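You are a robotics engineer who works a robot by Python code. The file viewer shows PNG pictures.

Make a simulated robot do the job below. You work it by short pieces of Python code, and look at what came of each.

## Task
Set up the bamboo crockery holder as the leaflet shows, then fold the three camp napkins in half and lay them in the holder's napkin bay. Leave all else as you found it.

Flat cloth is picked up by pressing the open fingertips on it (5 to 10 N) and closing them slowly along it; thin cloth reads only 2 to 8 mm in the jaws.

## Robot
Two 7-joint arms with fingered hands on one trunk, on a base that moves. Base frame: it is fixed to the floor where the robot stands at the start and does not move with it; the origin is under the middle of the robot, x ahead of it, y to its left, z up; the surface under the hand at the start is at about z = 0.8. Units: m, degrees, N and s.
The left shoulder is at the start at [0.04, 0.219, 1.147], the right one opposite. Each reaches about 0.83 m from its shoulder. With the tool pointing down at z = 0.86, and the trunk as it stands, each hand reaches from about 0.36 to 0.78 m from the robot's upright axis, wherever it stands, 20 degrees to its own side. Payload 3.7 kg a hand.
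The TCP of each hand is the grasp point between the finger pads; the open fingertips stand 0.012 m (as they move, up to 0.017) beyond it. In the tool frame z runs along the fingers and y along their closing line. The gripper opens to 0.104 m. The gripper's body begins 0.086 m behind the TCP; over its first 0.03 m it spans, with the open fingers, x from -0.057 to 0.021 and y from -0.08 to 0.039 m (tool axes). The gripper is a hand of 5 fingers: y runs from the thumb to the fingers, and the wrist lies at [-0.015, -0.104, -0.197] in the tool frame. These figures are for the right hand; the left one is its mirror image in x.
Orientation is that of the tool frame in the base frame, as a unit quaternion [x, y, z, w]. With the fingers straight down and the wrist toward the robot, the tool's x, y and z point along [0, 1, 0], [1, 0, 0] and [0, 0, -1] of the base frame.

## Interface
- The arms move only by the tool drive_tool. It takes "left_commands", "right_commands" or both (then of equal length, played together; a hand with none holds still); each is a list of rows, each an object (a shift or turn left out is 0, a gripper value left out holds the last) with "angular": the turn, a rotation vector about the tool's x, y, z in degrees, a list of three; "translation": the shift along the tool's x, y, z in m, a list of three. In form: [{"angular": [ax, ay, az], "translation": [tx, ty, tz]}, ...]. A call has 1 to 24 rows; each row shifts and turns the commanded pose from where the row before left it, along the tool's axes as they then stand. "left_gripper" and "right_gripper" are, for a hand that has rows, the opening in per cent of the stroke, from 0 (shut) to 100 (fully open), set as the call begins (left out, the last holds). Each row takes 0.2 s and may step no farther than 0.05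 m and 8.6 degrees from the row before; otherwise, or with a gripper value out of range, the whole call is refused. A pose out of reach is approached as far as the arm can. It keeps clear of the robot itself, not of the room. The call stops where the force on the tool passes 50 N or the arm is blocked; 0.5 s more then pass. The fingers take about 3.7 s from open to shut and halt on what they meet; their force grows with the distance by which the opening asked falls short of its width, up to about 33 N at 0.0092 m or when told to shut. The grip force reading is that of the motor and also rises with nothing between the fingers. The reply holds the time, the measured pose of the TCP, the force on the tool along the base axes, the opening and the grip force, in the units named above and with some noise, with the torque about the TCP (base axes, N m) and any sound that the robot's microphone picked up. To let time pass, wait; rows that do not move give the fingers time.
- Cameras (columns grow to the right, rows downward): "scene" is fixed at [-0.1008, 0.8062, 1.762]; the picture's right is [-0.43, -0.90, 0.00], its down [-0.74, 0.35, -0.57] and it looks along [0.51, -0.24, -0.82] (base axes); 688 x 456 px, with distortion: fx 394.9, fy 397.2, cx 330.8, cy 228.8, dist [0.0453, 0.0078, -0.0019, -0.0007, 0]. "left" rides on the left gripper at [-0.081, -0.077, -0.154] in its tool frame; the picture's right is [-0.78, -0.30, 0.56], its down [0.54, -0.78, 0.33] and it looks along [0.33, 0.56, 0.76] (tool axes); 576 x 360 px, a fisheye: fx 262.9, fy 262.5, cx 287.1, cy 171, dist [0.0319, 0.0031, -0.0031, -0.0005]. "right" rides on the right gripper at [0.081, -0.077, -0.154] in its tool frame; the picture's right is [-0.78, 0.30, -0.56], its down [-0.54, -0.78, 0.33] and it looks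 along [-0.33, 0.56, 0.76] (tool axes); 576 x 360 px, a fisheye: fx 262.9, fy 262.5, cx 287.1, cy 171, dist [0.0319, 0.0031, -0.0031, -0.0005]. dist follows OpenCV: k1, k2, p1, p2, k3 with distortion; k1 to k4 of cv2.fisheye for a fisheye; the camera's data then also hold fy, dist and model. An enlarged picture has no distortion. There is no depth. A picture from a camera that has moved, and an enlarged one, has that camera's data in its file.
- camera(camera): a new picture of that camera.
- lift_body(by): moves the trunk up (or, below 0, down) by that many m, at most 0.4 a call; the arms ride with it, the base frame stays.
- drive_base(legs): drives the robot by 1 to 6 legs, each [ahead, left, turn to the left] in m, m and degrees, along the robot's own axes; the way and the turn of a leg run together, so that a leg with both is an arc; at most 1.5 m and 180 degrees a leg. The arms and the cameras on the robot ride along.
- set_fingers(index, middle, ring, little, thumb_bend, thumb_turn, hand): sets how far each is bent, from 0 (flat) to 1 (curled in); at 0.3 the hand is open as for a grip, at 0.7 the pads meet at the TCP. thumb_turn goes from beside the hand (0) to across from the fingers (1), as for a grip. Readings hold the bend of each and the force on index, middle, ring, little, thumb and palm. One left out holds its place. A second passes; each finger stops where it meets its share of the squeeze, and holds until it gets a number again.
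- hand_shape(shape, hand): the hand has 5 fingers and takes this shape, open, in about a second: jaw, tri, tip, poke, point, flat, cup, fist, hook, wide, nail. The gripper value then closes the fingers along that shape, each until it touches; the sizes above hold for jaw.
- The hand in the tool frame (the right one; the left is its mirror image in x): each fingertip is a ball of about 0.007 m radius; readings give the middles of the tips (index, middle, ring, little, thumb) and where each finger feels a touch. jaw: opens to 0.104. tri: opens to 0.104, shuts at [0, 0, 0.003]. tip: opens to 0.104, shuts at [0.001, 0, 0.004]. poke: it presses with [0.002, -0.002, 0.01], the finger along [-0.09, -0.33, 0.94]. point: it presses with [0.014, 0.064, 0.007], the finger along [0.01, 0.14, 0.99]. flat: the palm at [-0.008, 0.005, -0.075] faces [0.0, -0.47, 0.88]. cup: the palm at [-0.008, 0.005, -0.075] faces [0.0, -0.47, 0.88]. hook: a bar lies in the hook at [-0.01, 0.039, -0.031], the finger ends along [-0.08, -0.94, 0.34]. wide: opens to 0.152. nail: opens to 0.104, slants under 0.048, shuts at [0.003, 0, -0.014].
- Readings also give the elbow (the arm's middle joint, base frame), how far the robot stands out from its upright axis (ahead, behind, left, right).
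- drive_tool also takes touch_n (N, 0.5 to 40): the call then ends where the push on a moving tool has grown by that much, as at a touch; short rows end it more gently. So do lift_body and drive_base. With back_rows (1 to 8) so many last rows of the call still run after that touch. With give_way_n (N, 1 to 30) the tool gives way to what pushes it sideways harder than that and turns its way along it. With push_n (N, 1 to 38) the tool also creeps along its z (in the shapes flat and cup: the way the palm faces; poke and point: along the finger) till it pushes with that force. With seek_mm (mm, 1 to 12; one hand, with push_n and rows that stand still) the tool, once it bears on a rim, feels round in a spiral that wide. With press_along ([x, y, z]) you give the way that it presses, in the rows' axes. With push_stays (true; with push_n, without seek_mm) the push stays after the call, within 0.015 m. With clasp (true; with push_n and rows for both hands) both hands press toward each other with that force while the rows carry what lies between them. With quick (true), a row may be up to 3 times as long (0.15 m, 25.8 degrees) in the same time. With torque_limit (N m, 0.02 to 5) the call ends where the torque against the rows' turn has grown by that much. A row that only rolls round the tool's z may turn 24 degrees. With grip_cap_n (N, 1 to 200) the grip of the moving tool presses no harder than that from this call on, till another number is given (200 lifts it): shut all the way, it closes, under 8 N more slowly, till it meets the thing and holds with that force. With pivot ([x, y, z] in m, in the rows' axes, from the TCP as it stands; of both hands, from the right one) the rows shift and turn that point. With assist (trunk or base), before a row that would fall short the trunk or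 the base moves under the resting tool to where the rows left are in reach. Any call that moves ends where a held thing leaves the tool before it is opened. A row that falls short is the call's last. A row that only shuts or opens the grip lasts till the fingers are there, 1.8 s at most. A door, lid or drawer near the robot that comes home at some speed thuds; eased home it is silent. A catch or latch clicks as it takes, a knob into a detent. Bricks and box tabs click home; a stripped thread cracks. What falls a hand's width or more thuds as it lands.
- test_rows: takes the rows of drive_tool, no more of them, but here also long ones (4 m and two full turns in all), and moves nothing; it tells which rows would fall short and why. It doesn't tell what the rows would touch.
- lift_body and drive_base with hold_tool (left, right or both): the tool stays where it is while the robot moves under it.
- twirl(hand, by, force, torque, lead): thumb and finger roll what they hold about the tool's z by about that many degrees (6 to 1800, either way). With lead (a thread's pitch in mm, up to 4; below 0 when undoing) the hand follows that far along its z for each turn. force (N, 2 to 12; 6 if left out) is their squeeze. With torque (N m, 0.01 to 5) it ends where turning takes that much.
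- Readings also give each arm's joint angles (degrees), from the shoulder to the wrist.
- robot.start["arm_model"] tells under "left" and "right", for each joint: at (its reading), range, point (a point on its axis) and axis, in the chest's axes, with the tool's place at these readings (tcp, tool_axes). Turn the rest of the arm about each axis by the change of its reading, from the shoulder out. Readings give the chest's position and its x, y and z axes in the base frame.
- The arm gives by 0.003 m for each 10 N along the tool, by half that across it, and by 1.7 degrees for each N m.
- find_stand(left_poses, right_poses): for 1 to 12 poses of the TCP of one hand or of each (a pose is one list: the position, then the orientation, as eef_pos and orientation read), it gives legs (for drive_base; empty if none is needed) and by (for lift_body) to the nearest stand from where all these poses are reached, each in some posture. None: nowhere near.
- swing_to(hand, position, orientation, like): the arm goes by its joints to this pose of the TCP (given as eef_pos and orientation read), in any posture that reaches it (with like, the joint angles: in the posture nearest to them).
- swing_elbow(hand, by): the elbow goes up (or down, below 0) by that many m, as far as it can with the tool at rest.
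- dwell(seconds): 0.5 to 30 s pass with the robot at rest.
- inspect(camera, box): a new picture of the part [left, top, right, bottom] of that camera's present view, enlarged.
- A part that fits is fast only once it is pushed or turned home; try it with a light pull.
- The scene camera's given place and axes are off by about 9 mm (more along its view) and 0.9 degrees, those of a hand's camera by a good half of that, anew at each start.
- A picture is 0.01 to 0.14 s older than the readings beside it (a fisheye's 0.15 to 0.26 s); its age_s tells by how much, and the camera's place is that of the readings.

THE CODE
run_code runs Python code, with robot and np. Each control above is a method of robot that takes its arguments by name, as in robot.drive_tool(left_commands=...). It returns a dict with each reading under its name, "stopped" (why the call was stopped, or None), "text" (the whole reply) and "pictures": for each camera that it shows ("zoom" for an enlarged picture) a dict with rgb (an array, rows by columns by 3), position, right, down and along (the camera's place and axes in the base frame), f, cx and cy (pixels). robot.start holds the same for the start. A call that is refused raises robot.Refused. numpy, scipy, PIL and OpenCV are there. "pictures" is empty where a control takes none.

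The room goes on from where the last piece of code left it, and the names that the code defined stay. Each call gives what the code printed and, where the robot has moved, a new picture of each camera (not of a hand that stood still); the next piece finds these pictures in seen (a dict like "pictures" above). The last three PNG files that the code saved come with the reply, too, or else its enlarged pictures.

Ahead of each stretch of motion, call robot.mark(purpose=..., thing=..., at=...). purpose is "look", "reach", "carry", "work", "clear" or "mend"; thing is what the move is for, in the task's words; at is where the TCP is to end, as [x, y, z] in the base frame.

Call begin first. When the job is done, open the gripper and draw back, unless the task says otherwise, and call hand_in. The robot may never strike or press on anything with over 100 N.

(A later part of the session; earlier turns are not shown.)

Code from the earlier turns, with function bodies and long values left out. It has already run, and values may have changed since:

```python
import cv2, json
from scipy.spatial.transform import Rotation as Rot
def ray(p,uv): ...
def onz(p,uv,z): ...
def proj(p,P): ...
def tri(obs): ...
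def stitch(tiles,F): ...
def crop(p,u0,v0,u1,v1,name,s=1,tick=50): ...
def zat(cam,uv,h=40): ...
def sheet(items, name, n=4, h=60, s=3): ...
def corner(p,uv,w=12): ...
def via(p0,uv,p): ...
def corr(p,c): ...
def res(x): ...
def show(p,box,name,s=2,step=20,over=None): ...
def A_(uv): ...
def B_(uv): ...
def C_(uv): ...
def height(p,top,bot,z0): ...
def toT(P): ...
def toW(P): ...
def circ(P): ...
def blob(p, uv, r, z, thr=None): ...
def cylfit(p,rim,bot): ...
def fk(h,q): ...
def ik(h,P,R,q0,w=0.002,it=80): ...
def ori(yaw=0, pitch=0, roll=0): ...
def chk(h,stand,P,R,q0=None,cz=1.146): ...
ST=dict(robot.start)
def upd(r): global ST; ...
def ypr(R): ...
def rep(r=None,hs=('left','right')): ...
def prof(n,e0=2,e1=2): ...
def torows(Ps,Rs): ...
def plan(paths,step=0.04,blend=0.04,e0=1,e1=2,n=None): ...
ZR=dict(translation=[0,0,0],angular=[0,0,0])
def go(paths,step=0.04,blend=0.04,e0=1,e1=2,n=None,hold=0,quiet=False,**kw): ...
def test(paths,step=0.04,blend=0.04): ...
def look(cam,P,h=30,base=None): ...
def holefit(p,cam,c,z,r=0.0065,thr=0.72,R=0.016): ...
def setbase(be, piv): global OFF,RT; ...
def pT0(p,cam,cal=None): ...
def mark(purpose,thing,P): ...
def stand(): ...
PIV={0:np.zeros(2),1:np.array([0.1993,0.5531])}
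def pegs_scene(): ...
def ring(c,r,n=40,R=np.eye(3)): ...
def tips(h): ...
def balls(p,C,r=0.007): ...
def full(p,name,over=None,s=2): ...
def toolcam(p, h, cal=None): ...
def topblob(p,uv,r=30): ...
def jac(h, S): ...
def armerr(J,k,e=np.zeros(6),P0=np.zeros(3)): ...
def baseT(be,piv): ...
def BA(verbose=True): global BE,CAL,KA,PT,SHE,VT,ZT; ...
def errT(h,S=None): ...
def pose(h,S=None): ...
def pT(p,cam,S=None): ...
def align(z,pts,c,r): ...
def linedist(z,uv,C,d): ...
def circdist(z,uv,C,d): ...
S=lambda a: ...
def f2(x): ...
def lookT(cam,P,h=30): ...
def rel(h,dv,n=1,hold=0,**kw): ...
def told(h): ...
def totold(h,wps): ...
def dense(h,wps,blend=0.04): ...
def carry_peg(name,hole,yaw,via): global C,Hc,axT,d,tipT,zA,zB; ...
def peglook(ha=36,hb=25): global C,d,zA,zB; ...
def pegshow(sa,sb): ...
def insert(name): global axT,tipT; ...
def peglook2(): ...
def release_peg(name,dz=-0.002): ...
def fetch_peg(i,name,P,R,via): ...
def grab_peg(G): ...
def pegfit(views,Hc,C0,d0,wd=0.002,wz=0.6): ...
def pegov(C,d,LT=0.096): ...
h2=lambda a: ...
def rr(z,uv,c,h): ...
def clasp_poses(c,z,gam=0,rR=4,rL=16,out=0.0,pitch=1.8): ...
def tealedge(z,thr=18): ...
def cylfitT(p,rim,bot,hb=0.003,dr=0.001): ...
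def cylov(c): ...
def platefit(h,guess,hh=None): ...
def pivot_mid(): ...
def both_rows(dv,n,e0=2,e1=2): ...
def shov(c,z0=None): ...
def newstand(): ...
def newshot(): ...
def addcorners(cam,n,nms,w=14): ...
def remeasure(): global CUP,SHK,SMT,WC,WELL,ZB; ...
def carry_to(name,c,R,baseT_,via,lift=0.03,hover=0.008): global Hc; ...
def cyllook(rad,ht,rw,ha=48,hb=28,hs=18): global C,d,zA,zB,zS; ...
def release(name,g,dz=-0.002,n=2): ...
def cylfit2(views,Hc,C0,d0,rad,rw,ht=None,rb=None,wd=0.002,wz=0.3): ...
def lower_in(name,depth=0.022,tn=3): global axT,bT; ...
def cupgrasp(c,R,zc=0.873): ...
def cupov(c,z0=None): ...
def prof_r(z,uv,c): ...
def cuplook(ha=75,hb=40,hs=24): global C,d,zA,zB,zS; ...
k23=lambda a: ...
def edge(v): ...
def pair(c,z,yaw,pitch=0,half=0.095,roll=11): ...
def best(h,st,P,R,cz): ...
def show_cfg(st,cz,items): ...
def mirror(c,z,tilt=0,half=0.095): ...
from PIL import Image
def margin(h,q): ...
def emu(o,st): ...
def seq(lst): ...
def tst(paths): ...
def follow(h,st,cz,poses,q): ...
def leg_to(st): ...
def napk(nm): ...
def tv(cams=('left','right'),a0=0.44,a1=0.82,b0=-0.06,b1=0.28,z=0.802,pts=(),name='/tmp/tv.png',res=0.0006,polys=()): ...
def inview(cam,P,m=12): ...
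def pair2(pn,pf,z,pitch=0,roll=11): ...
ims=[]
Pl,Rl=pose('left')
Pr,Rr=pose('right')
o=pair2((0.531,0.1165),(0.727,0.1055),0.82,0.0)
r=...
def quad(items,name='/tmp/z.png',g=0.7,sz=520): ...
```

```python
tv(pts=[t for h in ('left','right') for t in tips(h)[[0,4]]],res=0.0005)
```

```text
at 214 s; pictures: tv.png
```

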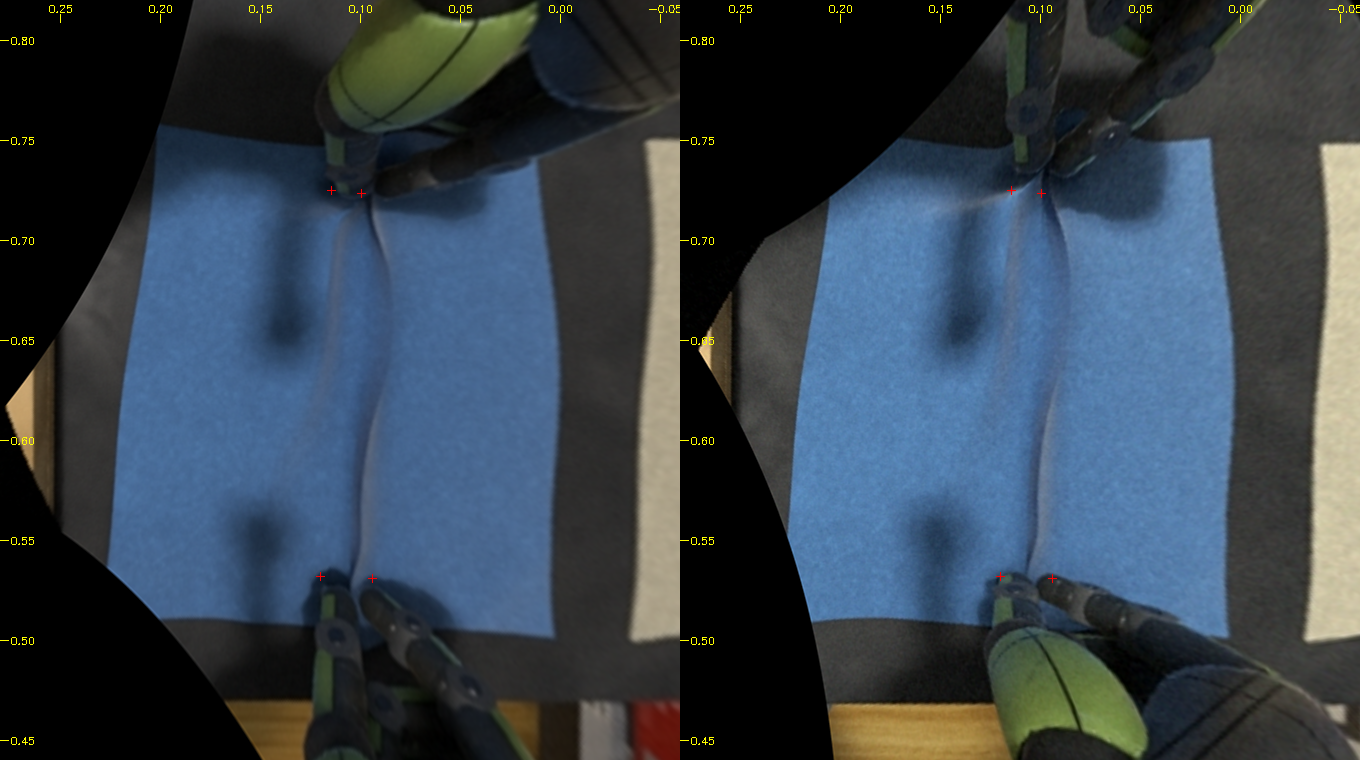

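```python
r=upd(robot.dwell(seconds=0.5));rep(r)
for h in ('left','right'): print(h,tips(h)[[0,4]],r.get(h+'_touch'),ST[h+'_bend'])
quad([('right',pose('right')[0],45),('left',pose('right')[0],30)])
```

```text
stopped: None t 214.9 {'left_mean force': [0.37, -0.25, 0.01], 'right_mean force': [0.69, 0.44, -0.49]}
left P [0.7256 0.1053 0.8306] ypr [-92.6  -0.4 -11.3] F [ 0.3 -0.3 -0.1] T [ 0.03  0.04 -0.04] gap 0.0074 gf 5.5 ff [0.0, 0.0, 0.0, 0.1, 0.0, 0.0] q [49.3, 27.3, -38.9, 59.2, 69.9, -63.4, -24.8]
right P [0.531  0.1165 0.823 ] ypr [-93.2  -0.1  10.9] F [ 0.8  0.1 -0.5] T [-0.03  0.09 -0.05] gap 0.0 gf 0.1 ff [0.0, 0.1, 0.0, 0.0, 0.1, 0.0] q [69.6, 4.6, -100.2, 88.1, -145.3, 92.9, -48.1]
left [[0.7231 0.0992 0.8276]
 [0.725  0.1146 0.8291]] None [0.7, 1.0, 1.0, 1.0, 0.67, 1.0]
right [[0.533  0.108  0.8184]
 [0.5321 0.1206 0.8186]] None [0.67, 0.93, 0.95, 0.96, 0.7, 1.0]
at 217 s; pictures: scene, z.png
```

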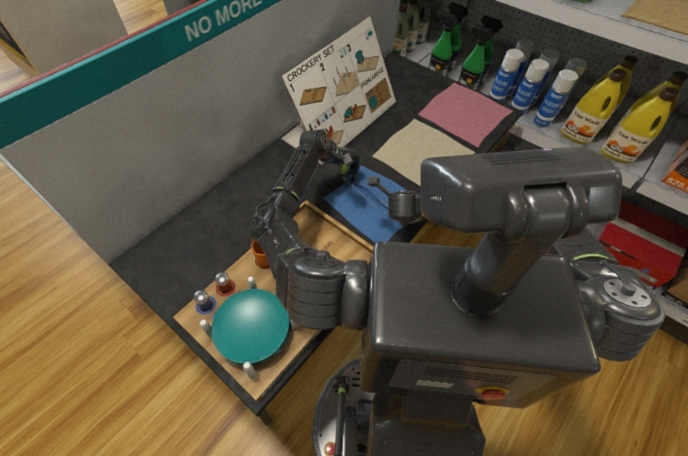

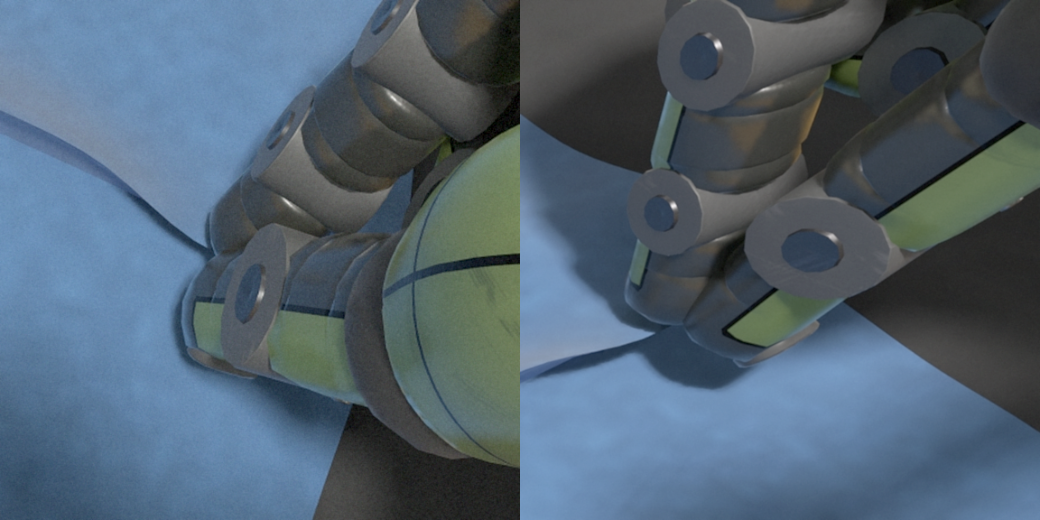

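```python
o=pair2((0.535,0.1168),(0.727,0.1105),0.8135,-0.1)
mark('mend','blue napkin',o['right'][0])
Pr,Rr=pose('right')
r=go({'right':[(o['right'][0]+[0,0,0.012],o['right'][1])]},n=6,right_gripper=44,quiet=True)
r=go({'right':[o['right']]},n=3,e0=1,e1=1,quiet=True)
r=upd(robot.drive_tool(right_commands=[ZR]*6,push_n=7));rep(r,['right'])
print(tips('right')[[0,4]],r.get('right_touch'),ST['right_bend'])
tv(pts=[t for h in ('left','right') for t in tips(h)[[0,4]]])
```

```text
stopped: None t 221.2 {'left_mean force': [0.39, -0.3, -0.01], 'right_mean force': [-0.8, 0.33, 4.82], 'right_touch': [None, None, None, None, [-0.0051, -0.0334, 0.0107]], "right joints allow a turn about the tool's z of": [110.0, -150.0]}
right P [0.5362 0.1159 0.8127] ypr [-92.1   0.2  11.4] F [-1.   0.9  5.8] T [-0.15  0.11 -0.07] gap 0.0463 gf 0.1 ff [0.0, 0.1, 0.1, 0.0, 1.2, 0.1] q [68.9, 3.9, -101.3, 85.9, -146.5, 90.5, -48.4]
[[0.5361 0.0869 0.8084]
 [0.5377 0.1467 0.8105]] [None, None, None, None, [-0.0051, -0.0334, 0.0107]] [0.52, 0.93, 0.95, 0.96, 0.5, 1.0]
at 221 s; pictures: scene, right, tv.png
```

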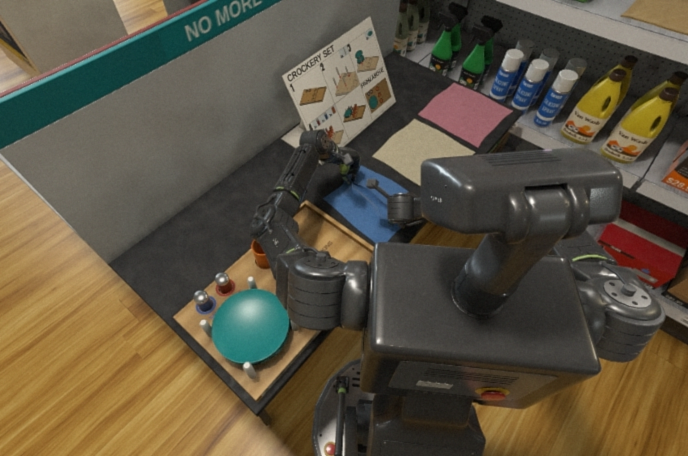

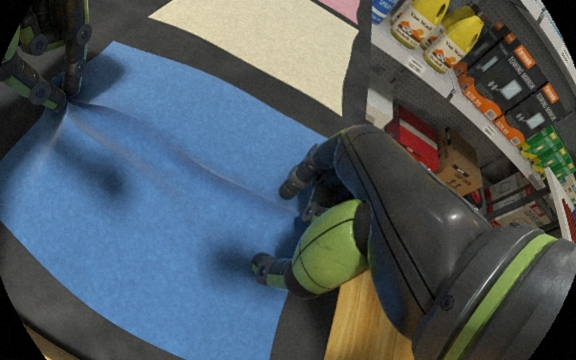

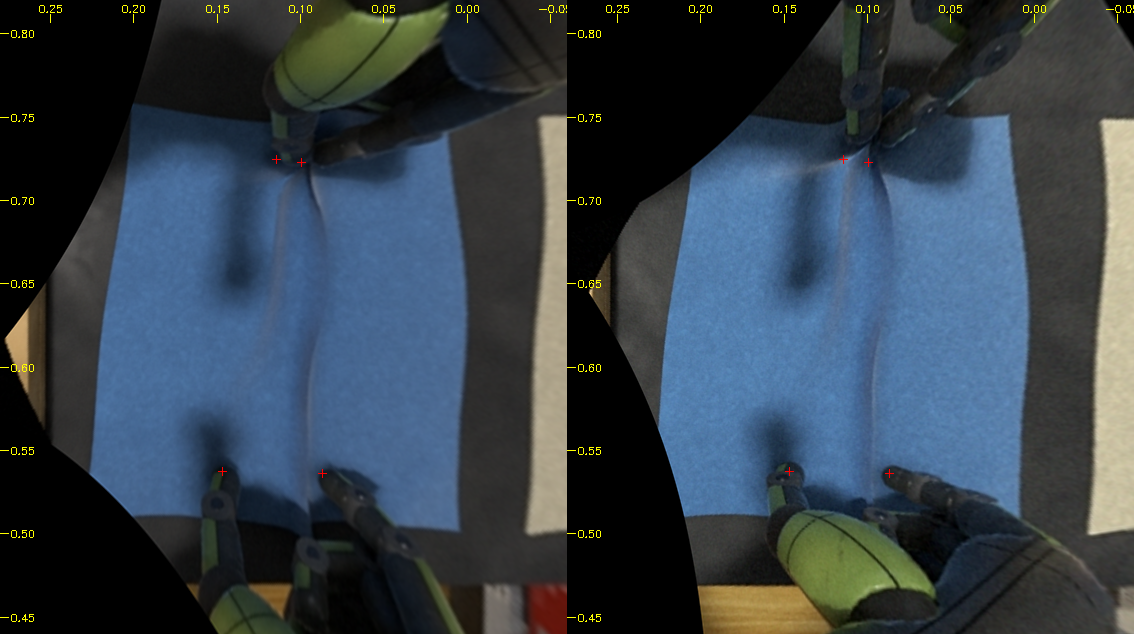

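```python
mark('work','blue napkin',pose('right')[0])
rw=[dict(translation=[0,0,0],angular=[-0.35,0,0])]+[ZR]*11
r=upd(robot.drive_tool(right_commands=rw,push_n=8,right_gripper=0,grip_cap_n=12));rep(r,['right'])
print(tips('right')[[0,4]],r.get('right_touch'),ST['right_bend'])
tv(pts=[t for h in ('left','right') for t in tips(h)[[0,4]]])
quad([('right',pose('right')[0],45),('left',pose('right')[0],30)])
```

```text
stopped: None t 224.1 {'left_mean force': [0.37, -0.31, 0.02], 'right_mean force': [-0.94, 1.0, 8.32], 'right_touch': [None, None, None, None, [-0.0061, -0.019, 0.0122]], "right joints allow a turn about the tool's z of": [110.0, -150.0]}
right P [0.5377 0.1194 0.8137] ypr [-91.7  -0.3  11.3] F [0.1 4.3 8.7] T [ 0.19  0.09 -0.04] gap 0.0247 gf 0.1 ff [0.1, 0.1, 0.1, 0.0, 8.0, 0.0] q [69.0, 3.7, -101.1, 85.9, -146.0, 90.4, -48.8]
[[0.5381 0.0921 0.8085]
 [0.5388 0.1365 0.8101]] [None, None, None, None, [-0.0061, -0.019, 0.0122]] [0.54, 0.93, 0.95, 0.96, 0.65, 1.0]
at 224 s; pictures: scene, right, tv.png, z.png
```

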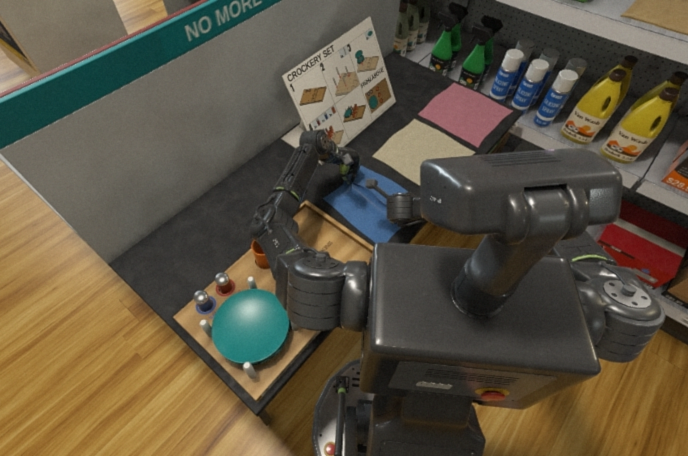

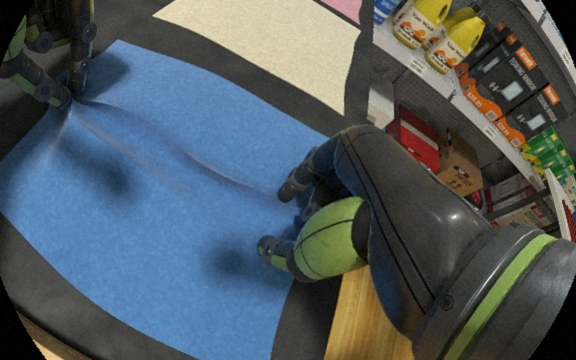

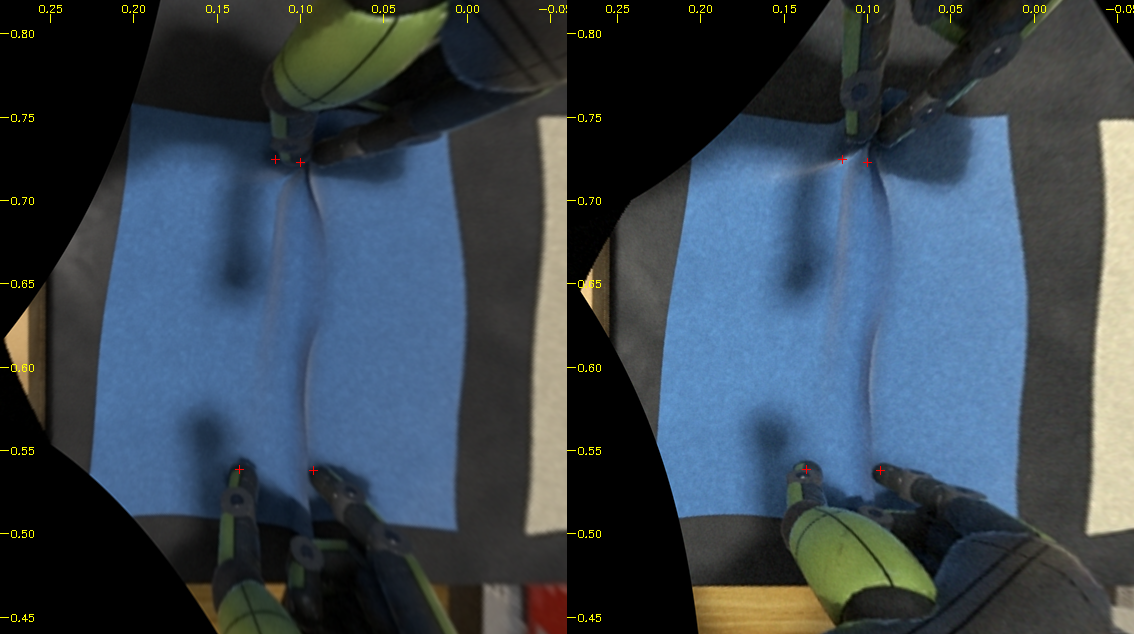

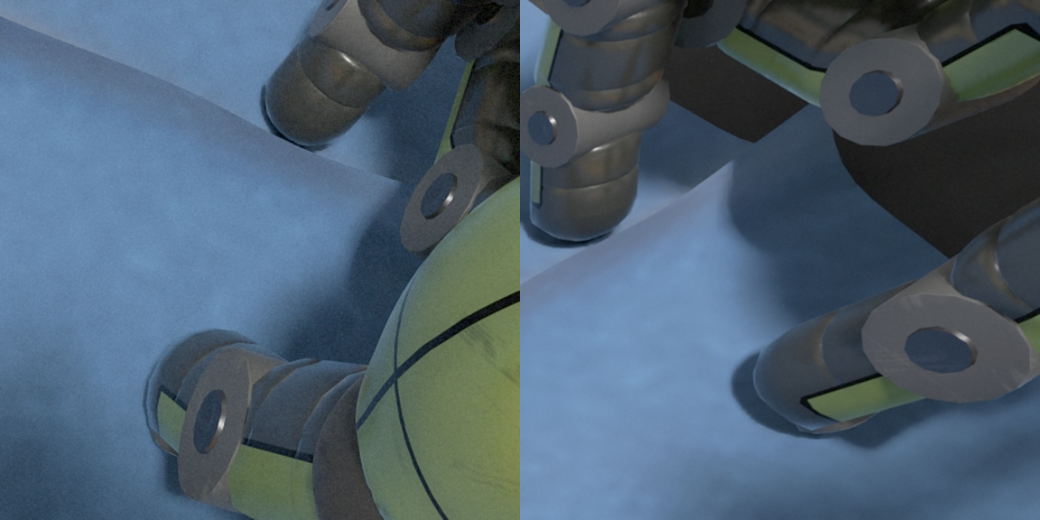

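```python
Pl,Rl=pose('left');Pr,Rr=pose('right')
Rl2=Rot.from_euler('z',-92,degrees=True).as_matrix()@ori(0,0,-17);Rr2=ori(-92,0,0)
tgt=np.array([0.531,0.1163,0.8155])
paths={'left':[(Pl,Rl),(Pl,Rl2),(Pl,Rl2)],'right':[(Pr+[0,0,0.008],Rr),(tgt+[0,0,0.008],Rr2),(tgt,Rr2)]}
print(ypr(Rl2),ypr(Rr2));test(paths,step=0.015,blend=0.004)
mark('mend','blue napkin',tgt)
r=go(paths,step=0.015,blend=0.004,right_gripper=46)
r=upd(robot.drive_tool(right_commands=[ZR]*7,push_n=7));rep(r,['right'])
print(tips('right')[[0,4]],r.get('right_touch'),ST['right_bend'])
tv(pts=[t for h in ('left','right') for t in tips(h)[[0,4]]])
```

```text
[-92.  -0. -17.] [-92.  -0.   0.]
7 every row is in reach
left fingertips at the last pose, as now bent (base frame): [[0.615, 0.398, 0.827], [0.638, 0.416, 0.883], [0.653, 0.424, 0.885], [0.664, 0.43, 0.886], [0.61, 0.412, 0.828]]
right fingertips at the last pose, as now bent (base frame): [[0.441, 0.306, 0.808], [0.42, 0.33, 0.86], [0.405, 0.327, 0.869], [0.394, 0.323, 0.875], [0.424, 0.346, 0.809]]
stopped: None t 226.0 {"left joints allow a turn about the tool's z of": [20.0, -120.0], "right joints allow a turn about the tool's z of": [50.0, -90.0]}
left P [0.7258 0.1051 0.831 ] ypr [-92.1  -0.5 -16.9] F [ 0.1 -0.4 -0.1] T [ 0.03  0.02 -0.03] gap 0.0074 gf 5.4 ff [0.0, 0.1, 0.1, 0.0, 0.0, 0.0] q [50.8, 25.6, -36.9, 52.7, 74.5, -65.7, -28.2]
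right P [0.5298 0.1139 0.8127] ypr [-92.4   0.2  -0.1] F [0.7 0.2 1.2] T [-0.03  0.06 -0.03] gap 0.0499 gf 0.1 ff [0.1, 0.0, 0.0, 0.1, 0.0, 0.1] q [70.7, -1.2, -101.2, 77.6, -138.4, 95.3, -57.5]
stopped: None t 227.7 {'left_mean force': [0.33, -0.38, -0.04], 'right_mean force': [0.5, -0.31, 6.53], "right joints allow a turn about the tool's z of": [50.0, -90.0]}
right P [0.5302 0.1139 0.8125] ypr [-92.3  -0.2  -0. ] F [ 0.2 -0.8  5.7] T [ 0.14  0.04 -0.01] gap 0.0487 gf 0.0 ff [0.1, 0.0, 0.0, 0.1, 0.1, 0.0] q [70.7, -1.2, -101.0, 77.4, -138.2, 95.1, -57.7]
[[0.5294 0.0831 0.8086]
 [0.5314 0.1462 0.8097]] None [0.51, 0.93, 0.95, 0.96, 0.51, 1.0]
at 228 s; pictures: scene, right, left, tv.png
```

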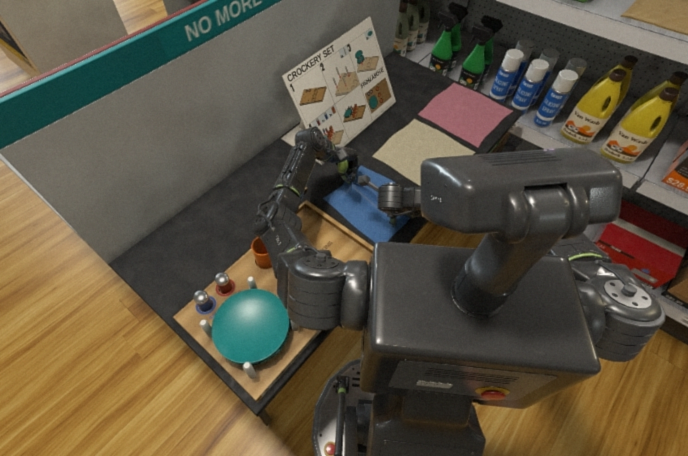

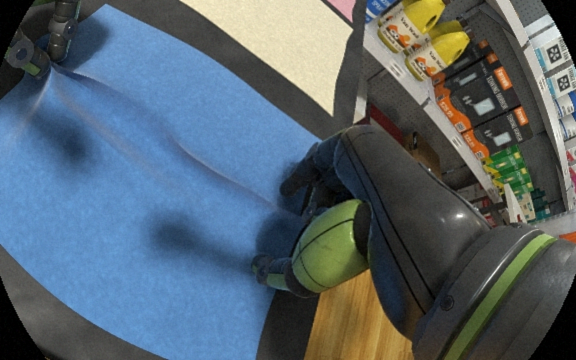

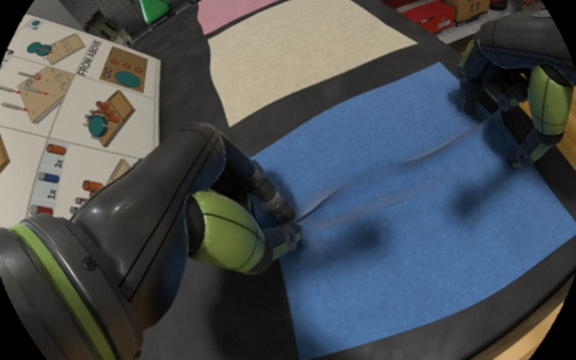

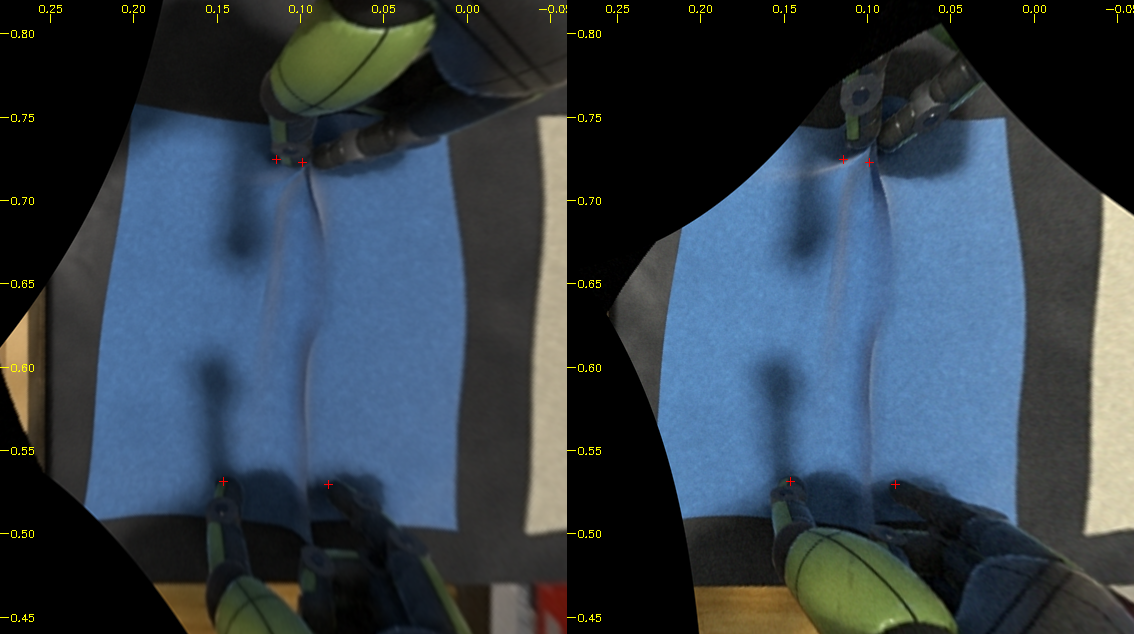

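```python
mark('work','blue napkin',pose('right')[0])
rw=[dict(translation=[0,0,0],angular=[0.5,0,0])]+[ZR]*13
r=upd(robot.drive_tool(right_commands=rw,push_n=7,right_gripper=0,grip_cap_n=12));rep(r,['right'])
print(tips('right')[[0,4]],r.get('right_touch'),ST['right_bend'])
tv(pts=[t for h in ('left','right') for t in tips(h)[[0,4]]])
quad([('right',pose('right')[0],45),('left',pose('right')[0],30)])
```

```text
stopped: None t 230.7 {'left_mean force': [0.34, -0.42, 0.04], 'right_mean force': [0.68, 1.23, 6.75], "right joints allow a turn about the tool's z of": [50.0, -90.0]}
right P [0.5308 0.1138 0.8115] ypr [-92.4   0.    0.1] F [1.8 0.3 8.1] T [-0.06  0.04 -0.06] gap 0.0113 gf 12.1 ff [0.1, 0.0, 0.0, 0.1, 0.1, 0.1] q [70.6, -1.3, -101.2, 77.2, -138.4, 94.9, -57.6]
[[0.5324 0.1084 0.8096]
 [0.5331 0.1235 0.81  ]] None [0.71, 1.0, 1.0, 1.0, 0.66, 1.0]
at 231 s; pictures: scene, right, tv.png, z.png
```

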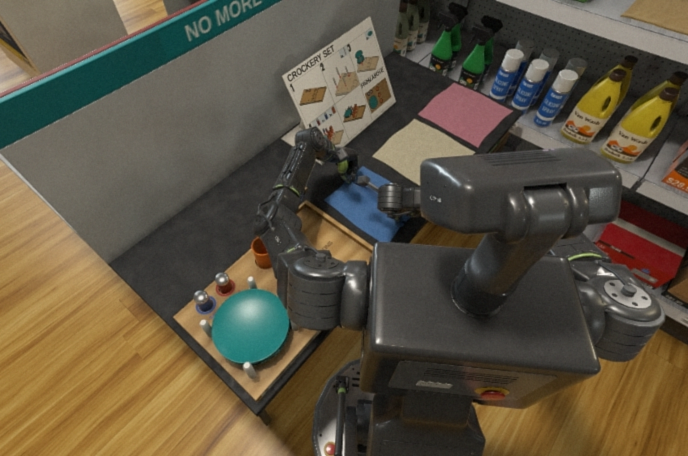

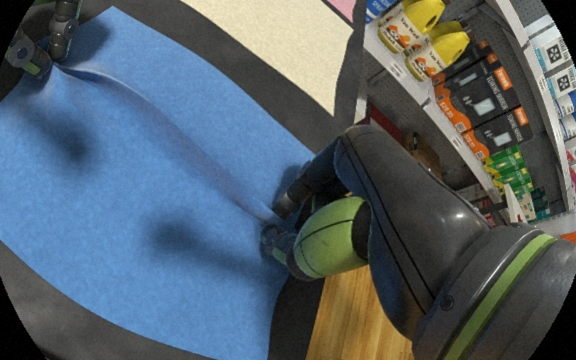

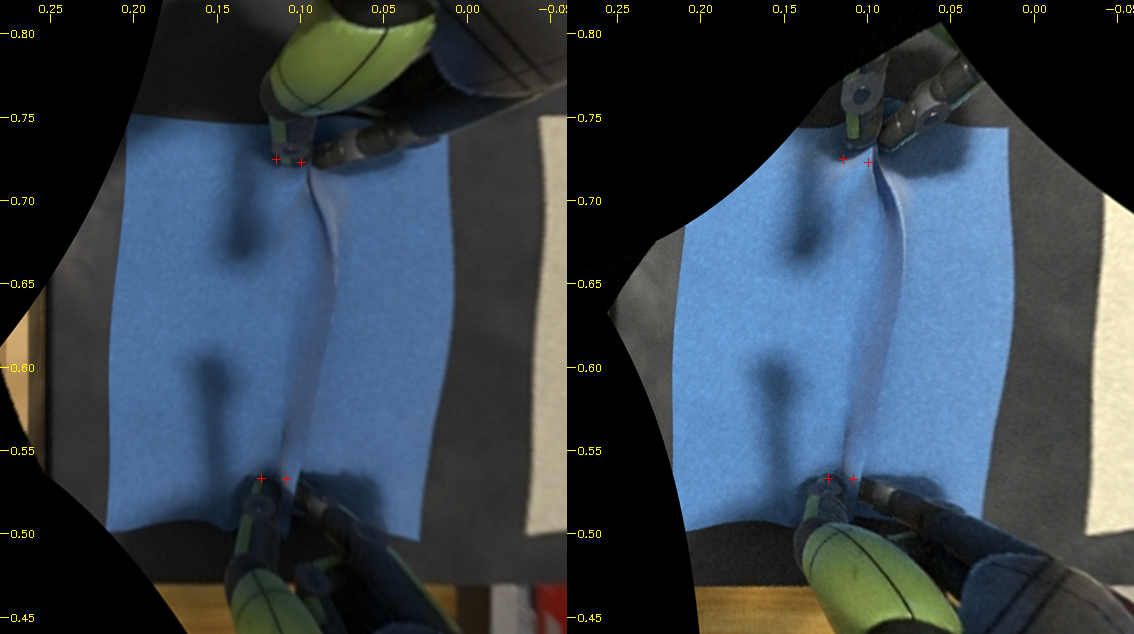

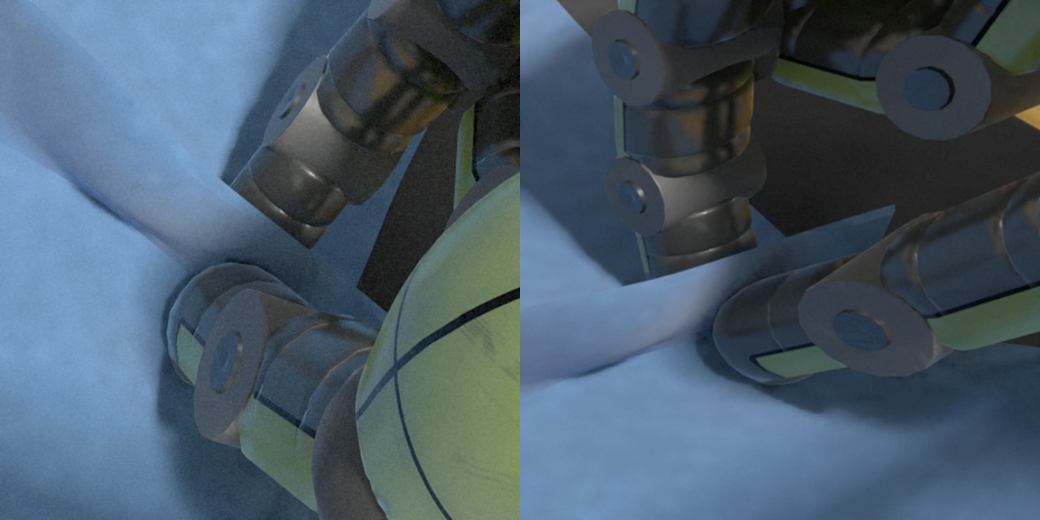

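```python
Pl,Rl=pose('left');Pr,Rr=pose('right')
mark('work','blue napkin',[0.531,0.114,0.95])
r=go({'left':[(Pl+[0,0,0.004],Rl),(np.array([0.727,0.110,0.95]),Rl)],'right':[(np.r_[Pr[:2],0.833],Rr),(np.array([0.531,0.112,0.95]),Rr)]},step=0.018,blend=0.01,e0=2,e1=2)
z=lookT('scene',[0.63,0.11,0.88],60);Image.fromarray(z['rgb']).save('/tmp/z.png')
```

```text
stopped: None t 233.1 {"left joints allow a turn about the tool's z of": [40.0, -130.0], "right joints allow a turn about the tool's z of": [80.0, -100.0]}
left P [0.7263 0.1106 0.9495] ypr [-92.2  -0.5 -16.9] F [ 0.1 -0.6  0. ] T [ 0.06  0.02 -0.04] gap 0.0074 gf 6.0 ff [0.0, 0.0, 0.0, 0.0, 0.1, 0.1] q [57.5, 30.6, -35.2, 65.8, 74.5, -77.5, -15.4]
right P [0.53   0.1114 0.9469] ypr [-92.2  -0.1  -0.2] F [ 0.5  0.1 -0.6] T [-0.07  0.04 -0.03] gap 0.0072 gf 11.8 ff [0.0, 0.0, 0.0, 0.0, 0.1, 0.1] q [86.9, 1.4, -95.8, 87.8, -123.6, 104.1, -58.6]
at 234 s; pictures: scene, right, left, z.png
```

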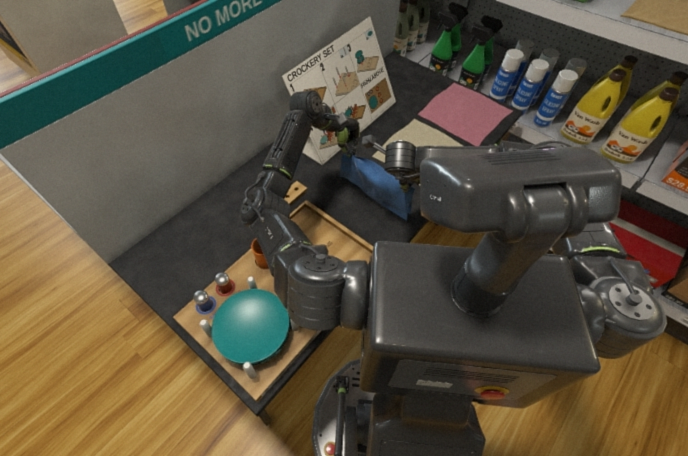

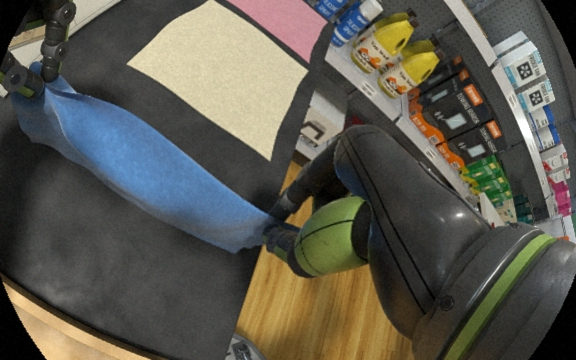

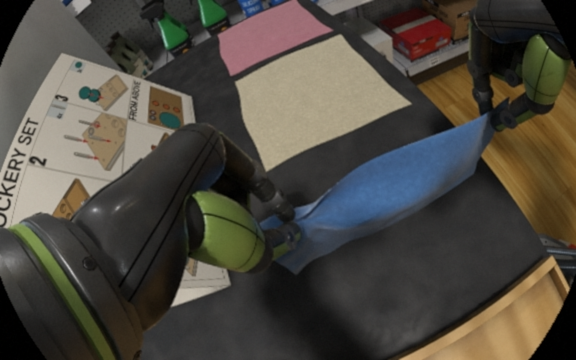

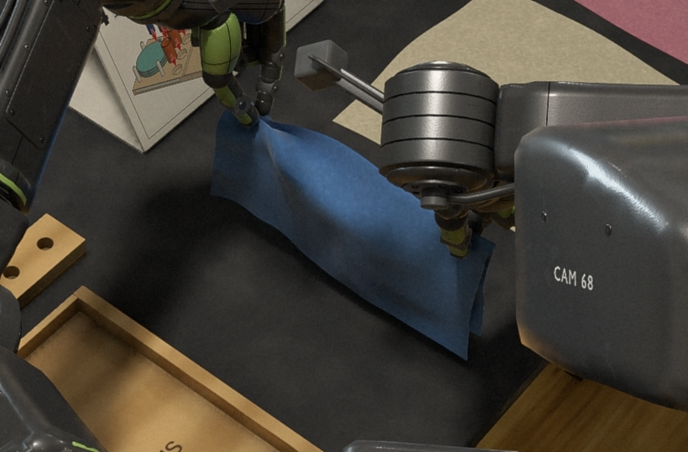

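```python
zs=z;pl=pT(seen['left'],'left');pr=pT(seen['right'],'right')
print('nearL',tri([(zs,(467.5,360)),(pl,(475,174))]))
print('farL',tri([(zs,(212,193)),(pl,(297,273))]))
print('nearR',[onz(zs,(482,333),zz).round(3) for zz in (0.84,0.85,0.86)])
print('nearTop',[onz(zs,(494,243),zz).round(3) for zz in (0.93,0.94,0.95)])
print('mid',[onz(zs,(350,290),zz).round(3) for zz in (0.83,0.84,0.85)])
quad([('left',pose('right')[0]-[0,0,0.04],50),('right',pose('left')[0]-[0,0,0.04],50),('left',[0.63,0.11,0.9],90),('right',[0.63,0.11,0.9],90)],g=0.8)
```

```text
nearL (array([0.5047, 0.1142, 0.8205]), [0.0019019158661994435, 0.001901915866199483])
farL (array([0.7523, 0.1245, 0.8443]), [0.00029378878279594716, 0.00029378878279624277])
nearR [array([[0.505, 0.097, 0.84 ]]), array([[0.502, 0.104, 0.85 ]]), array([[0.499, 0.112, 0.86 ]])]
nearTop [array([[0.518, 0.089, 0.93 ]]), array([[0.515, 0.097, 0.94 ]]), array([[0.512, 0.106, 0.95 ]])]
mid [array([[0.611, 0.122, 0.83 ]]), array([[0.608, 0.129, 0.84 ]]), array([[0.604, 0.136, 0.85 ]])]
at 235 s; pictures: z.png
```

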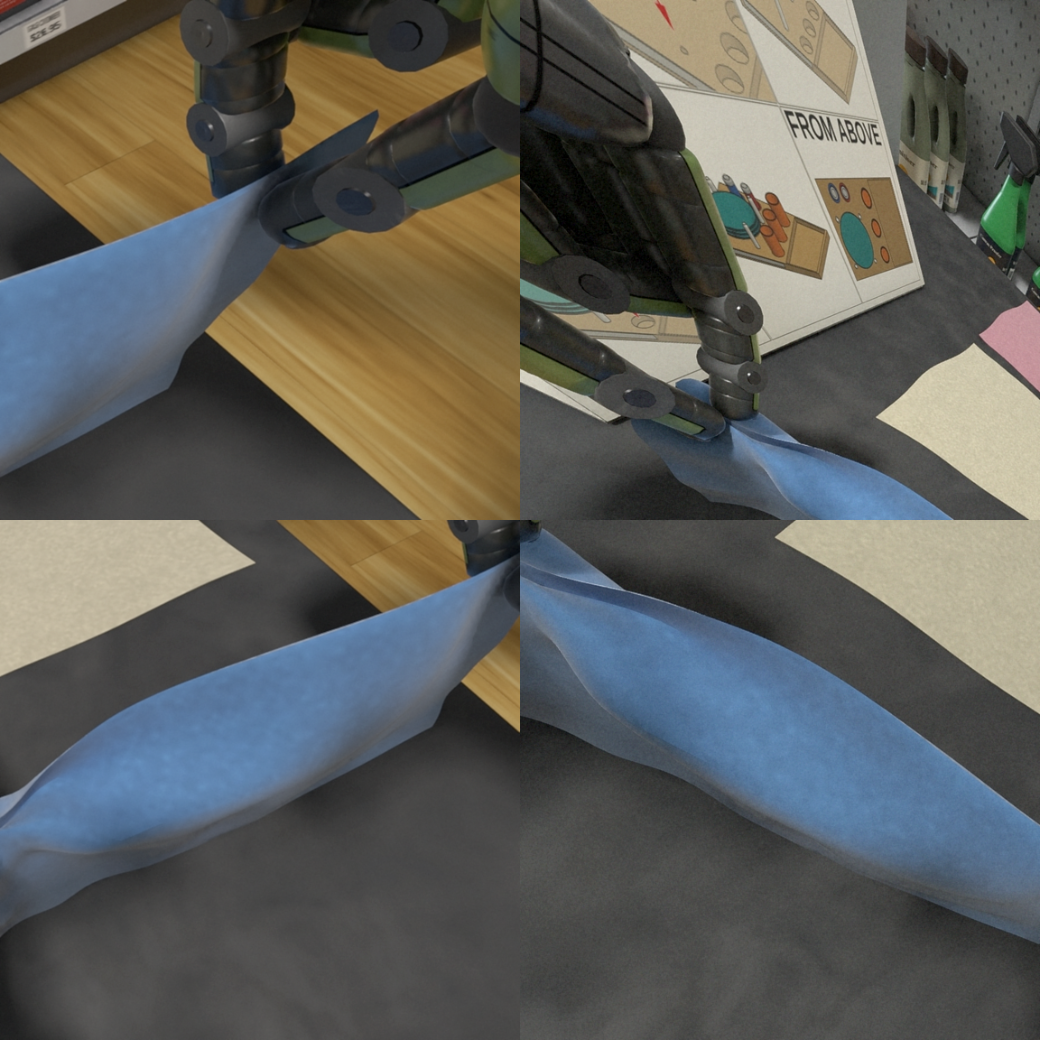

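```python
Pl,Rl=pose('left');Pr,Rr=pose('right')
mark('carry','blue napkin',[0.533,0.297,0.832])
r=go({'left':[(Pl+[0.002,0.02,0.004],Rl)],'right':[(Pr+[0.003,0.02,0.023],Rr)]},step=0.015,quiet=True)
r=upd(robot.drive_base(legs=[leg_to((0.221,0.69,-54.5))]));rep(r);print(stand())
```

```text
stopped: None t 238.6 {}
left P [0.7305 0.3249 0.9536] ypr [-91.7  -0.2 -17. ] F [ 0.  -0.7 -0.1] T [ 0.06  0.02 -0.04] gap 0.0074 gf 5.4 ff [0.1, 0.1, 0.1, 0.0, 0.0, 0.1] q [55.5, 34.3, -34.9, 70.9, 76.3, -77.6, -13.5]
right P [0.5357 0.326  0.9705] ypr [-92.2  -0.2   0.1] F [ 0.4  0.4 -0.5] T [-0.09  0.04 -0.02] gap 0.007 gf 11.6 ff [0.0, 0.1, 0.0, 0.0, 0.0, 0.0] q [92.5, -0.9, -97.8, 89.1, -116.8, 103.8, -55.1]
[  0.2213   0.6898 -55.0317]
at 239 s; pictures: scene, right, left
```

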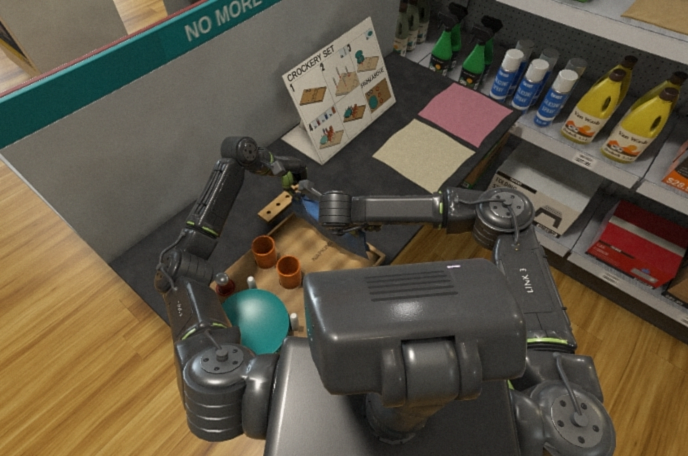

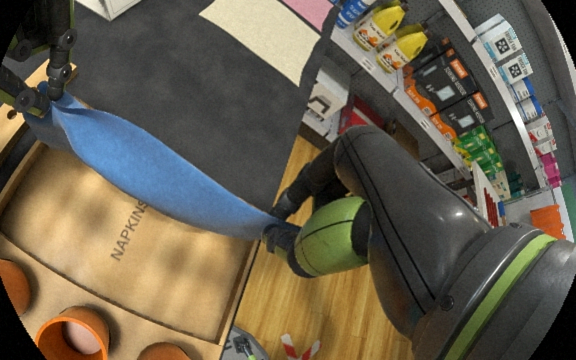

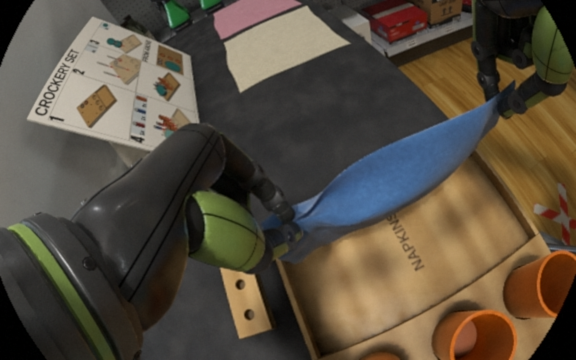

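```python
BAY=[(0.4875,0.266),(0.775,0.266),(0.775,0.433),(0.4875,0.433)]
k=newstand();n=newshot()
it=addcorners('left',n,['beige_fl','beige_nl'],w=18)+addcorners('right',n,['beige_fl','beige_nl'],w=18)
for k_,z,uv in it: print(k_,(onz(z,uv,PT[k_][2])-PT[k_]).round(4))
sheet(it,'/tmp/s.png',n=4,h=70,s=2)
tv(a0=0.44,a1=0.82,b0=0.2,b1=0.52,z=0.8254,polys=[BAY],pts=[pose('left')[0],pose('right')[0]])
def hands(pn,pf,pitch=0,rn=0,rf=-17,yaw=-91):
    Rz=Rot.from_euler('z',yaw,degrees=True).as_matrix()@Rot.from_euler('y',-pitch,degrees=True).as_matrix()
    return {'right':(np.array(pn,float),Rz@ori(0,0,rn)),'left':(np.array(pf,float),Rz@ori(0,0,rf))}
an,af=0.535,0.730
L=[hands((an,0.412,0.96),(af,0.408,0.94)),hands((an,0.412,0.933),(af,0.408,0.913)),hands((an,0.35,0.888),(af,0.357,0.876),-5),hands((an,0.297,0.832),(af,0.311,0.830),-12)]
test(seq(L))
```

```text
beige_fl [[-0.0015  0.0001  0.    ]]
beige_nl [[-0.0011  0.0005  0.    ]]
beige_fl [[-0.0023  0.0051  0.    ]]
beige_nl [[-0.0011  0.0044  0.    ]]
9 every row is in reach
left fingertips at the last pose, as now bent (base frame): [[0.532, 0.586, 0.826], [0.559, 0.594, 0.881], [0.574, 0.603, 0.884], [0.586, 0.609, 0.885], [0.527, 0.6, 0.829]]
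right fingertips at the last pose, as now bent (base frame): [[0.362, 0.496, 0.829], [0.354, 0.485, 0.891], [0.339, 0.479, 0.898], [0.328, 0.474, 0.903], [0.354, 0.507, 0.833]]
at 241 s; pictures: scene, s.png, tv.png
```

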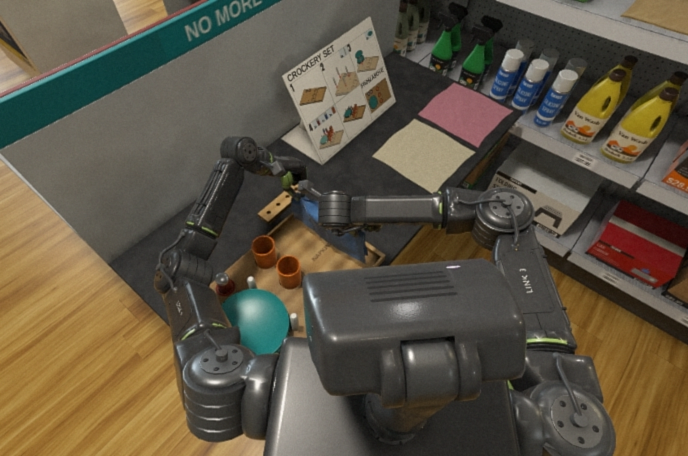

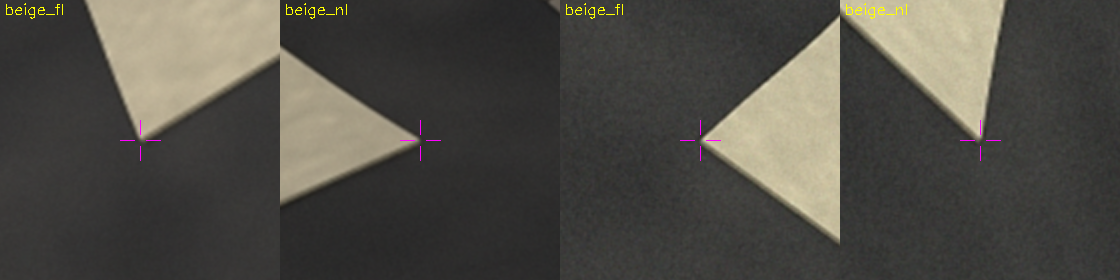

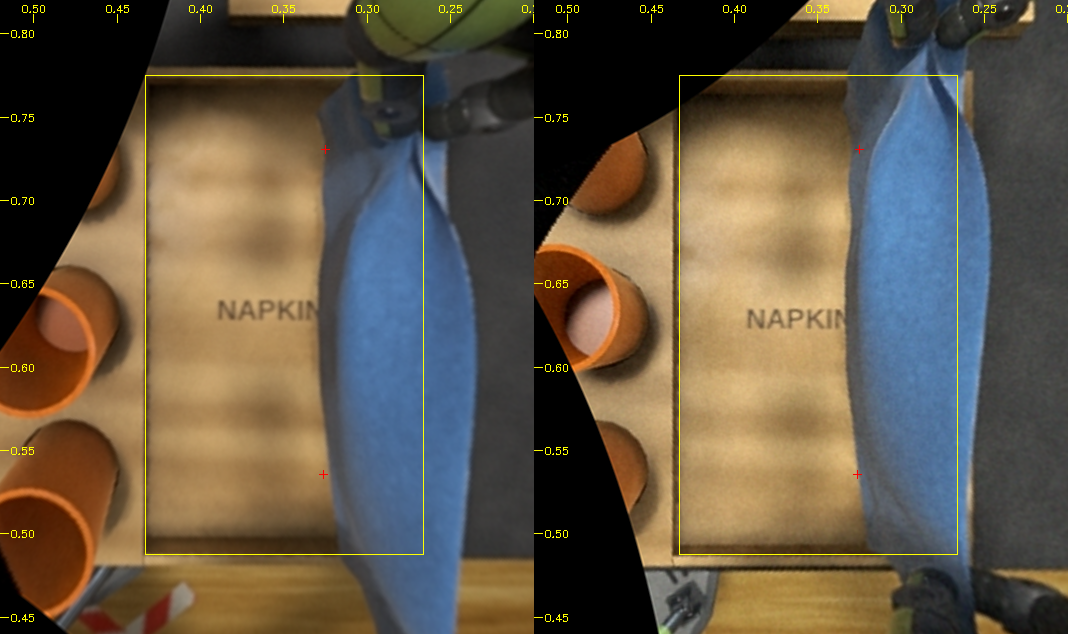

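```python
BA(verbose=False);setbase(BE[k],PIV[k]);print(BE[k]);rep(None)
an,af=0.535,0.730
L=[hands((an,0.412,0.958),(af,0.407,0.939)),hands((an,0.412,0.932),(af,0.407,0.912))]
r=go(seq(L),step=0.022,blend=0.03,e0=2,e1=2,quiet=True)
zs1=lookT('scene',[0.63,0.40,0.86],55);p1=robot.camera(camera='left')['pictures']['left']
L=[hands((an,0.352,0.888),(af,0.358,0.876),-5),hands((an,0.297,0.832),(af,0.311,0.830),-12)]
r=go(seq(L),step=0.016,blend=0.05,e0=1,e1=2)
zs2=lookT('scene',[0.63,0.36,0.83],55)
Image.fromarray(np.vstack([zs1['rgb'],zs2['rgb']])).save('/tmp/z.png')
tv(a0=0.44,a1=0.82,b0=0.2,b1=0.52,z=0.812,polys=[BAY],pts=[pose('left')[0],pose('right')[0]])
```

```text
[ 0.0038 -0.0018 -0.0008]
left P [0.7325 0.3236 0.9534] ypr [-91.7  -0.2 -17. ] F [ 0.  -0.7 -0.1] T [ 0.06  0.02 -0.04] gap 0.0074 gf 5.4 ff [0.1, 0.1, 0.1, 0.0, 0.0, 0.1] q [55.5, 34.3, -34.9, 70.9, 76.3, -77.6, -13.5]
right P [0.5376 0.3242 0.9705] ypr [-92.2  -0.1   0.1] F [ 0.4  0.4 -0.5] T [-0.09  0.04 -0.02] gap 0.007 gf 11.6 ff [0.0, 0.1, 0.0, 0.0, 0.0, 0.0] q [92.5, -0.9, -97.8, 89.1, -116.8, 103.8, -55.1]
stopped: None t 248.1 {"left joints allow a turn about the tool's z of": [20.0, -100.0], "right joints allow a turn about the tool's z of": [60.0, -80.0]}
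left P [0.7296 0.3102 0.8305] ypr [-90.8 -11.8 -16.9] F [-0.  -0.3  0.3] T [ 0.05 -0.02 -0.02] gap 0.0034 gf 4.9 ff [0.0, 0.1, 0.1, 0.1, 0.0, 0.0] q [55.7, 23.5, -41.1, 48.5, 69.3, -73.3, -21.2]
right P [0.5346 0.2968 0.832 ] ypr [-91.3 -12.    0.2] F [ 0.2  0.4 -0.2] T [-0.05  0.03 -0.03] gap 0.007 gf 12.3 ff [0.0, 0.1, 0.0, 0.0, 0.1, 0.1] q [76.2, 3.7, -99.6, 77.9, -124.3, 87.0, -64.0]
at 248 s; pictures: scene, right, left, z.png, tv.png
```

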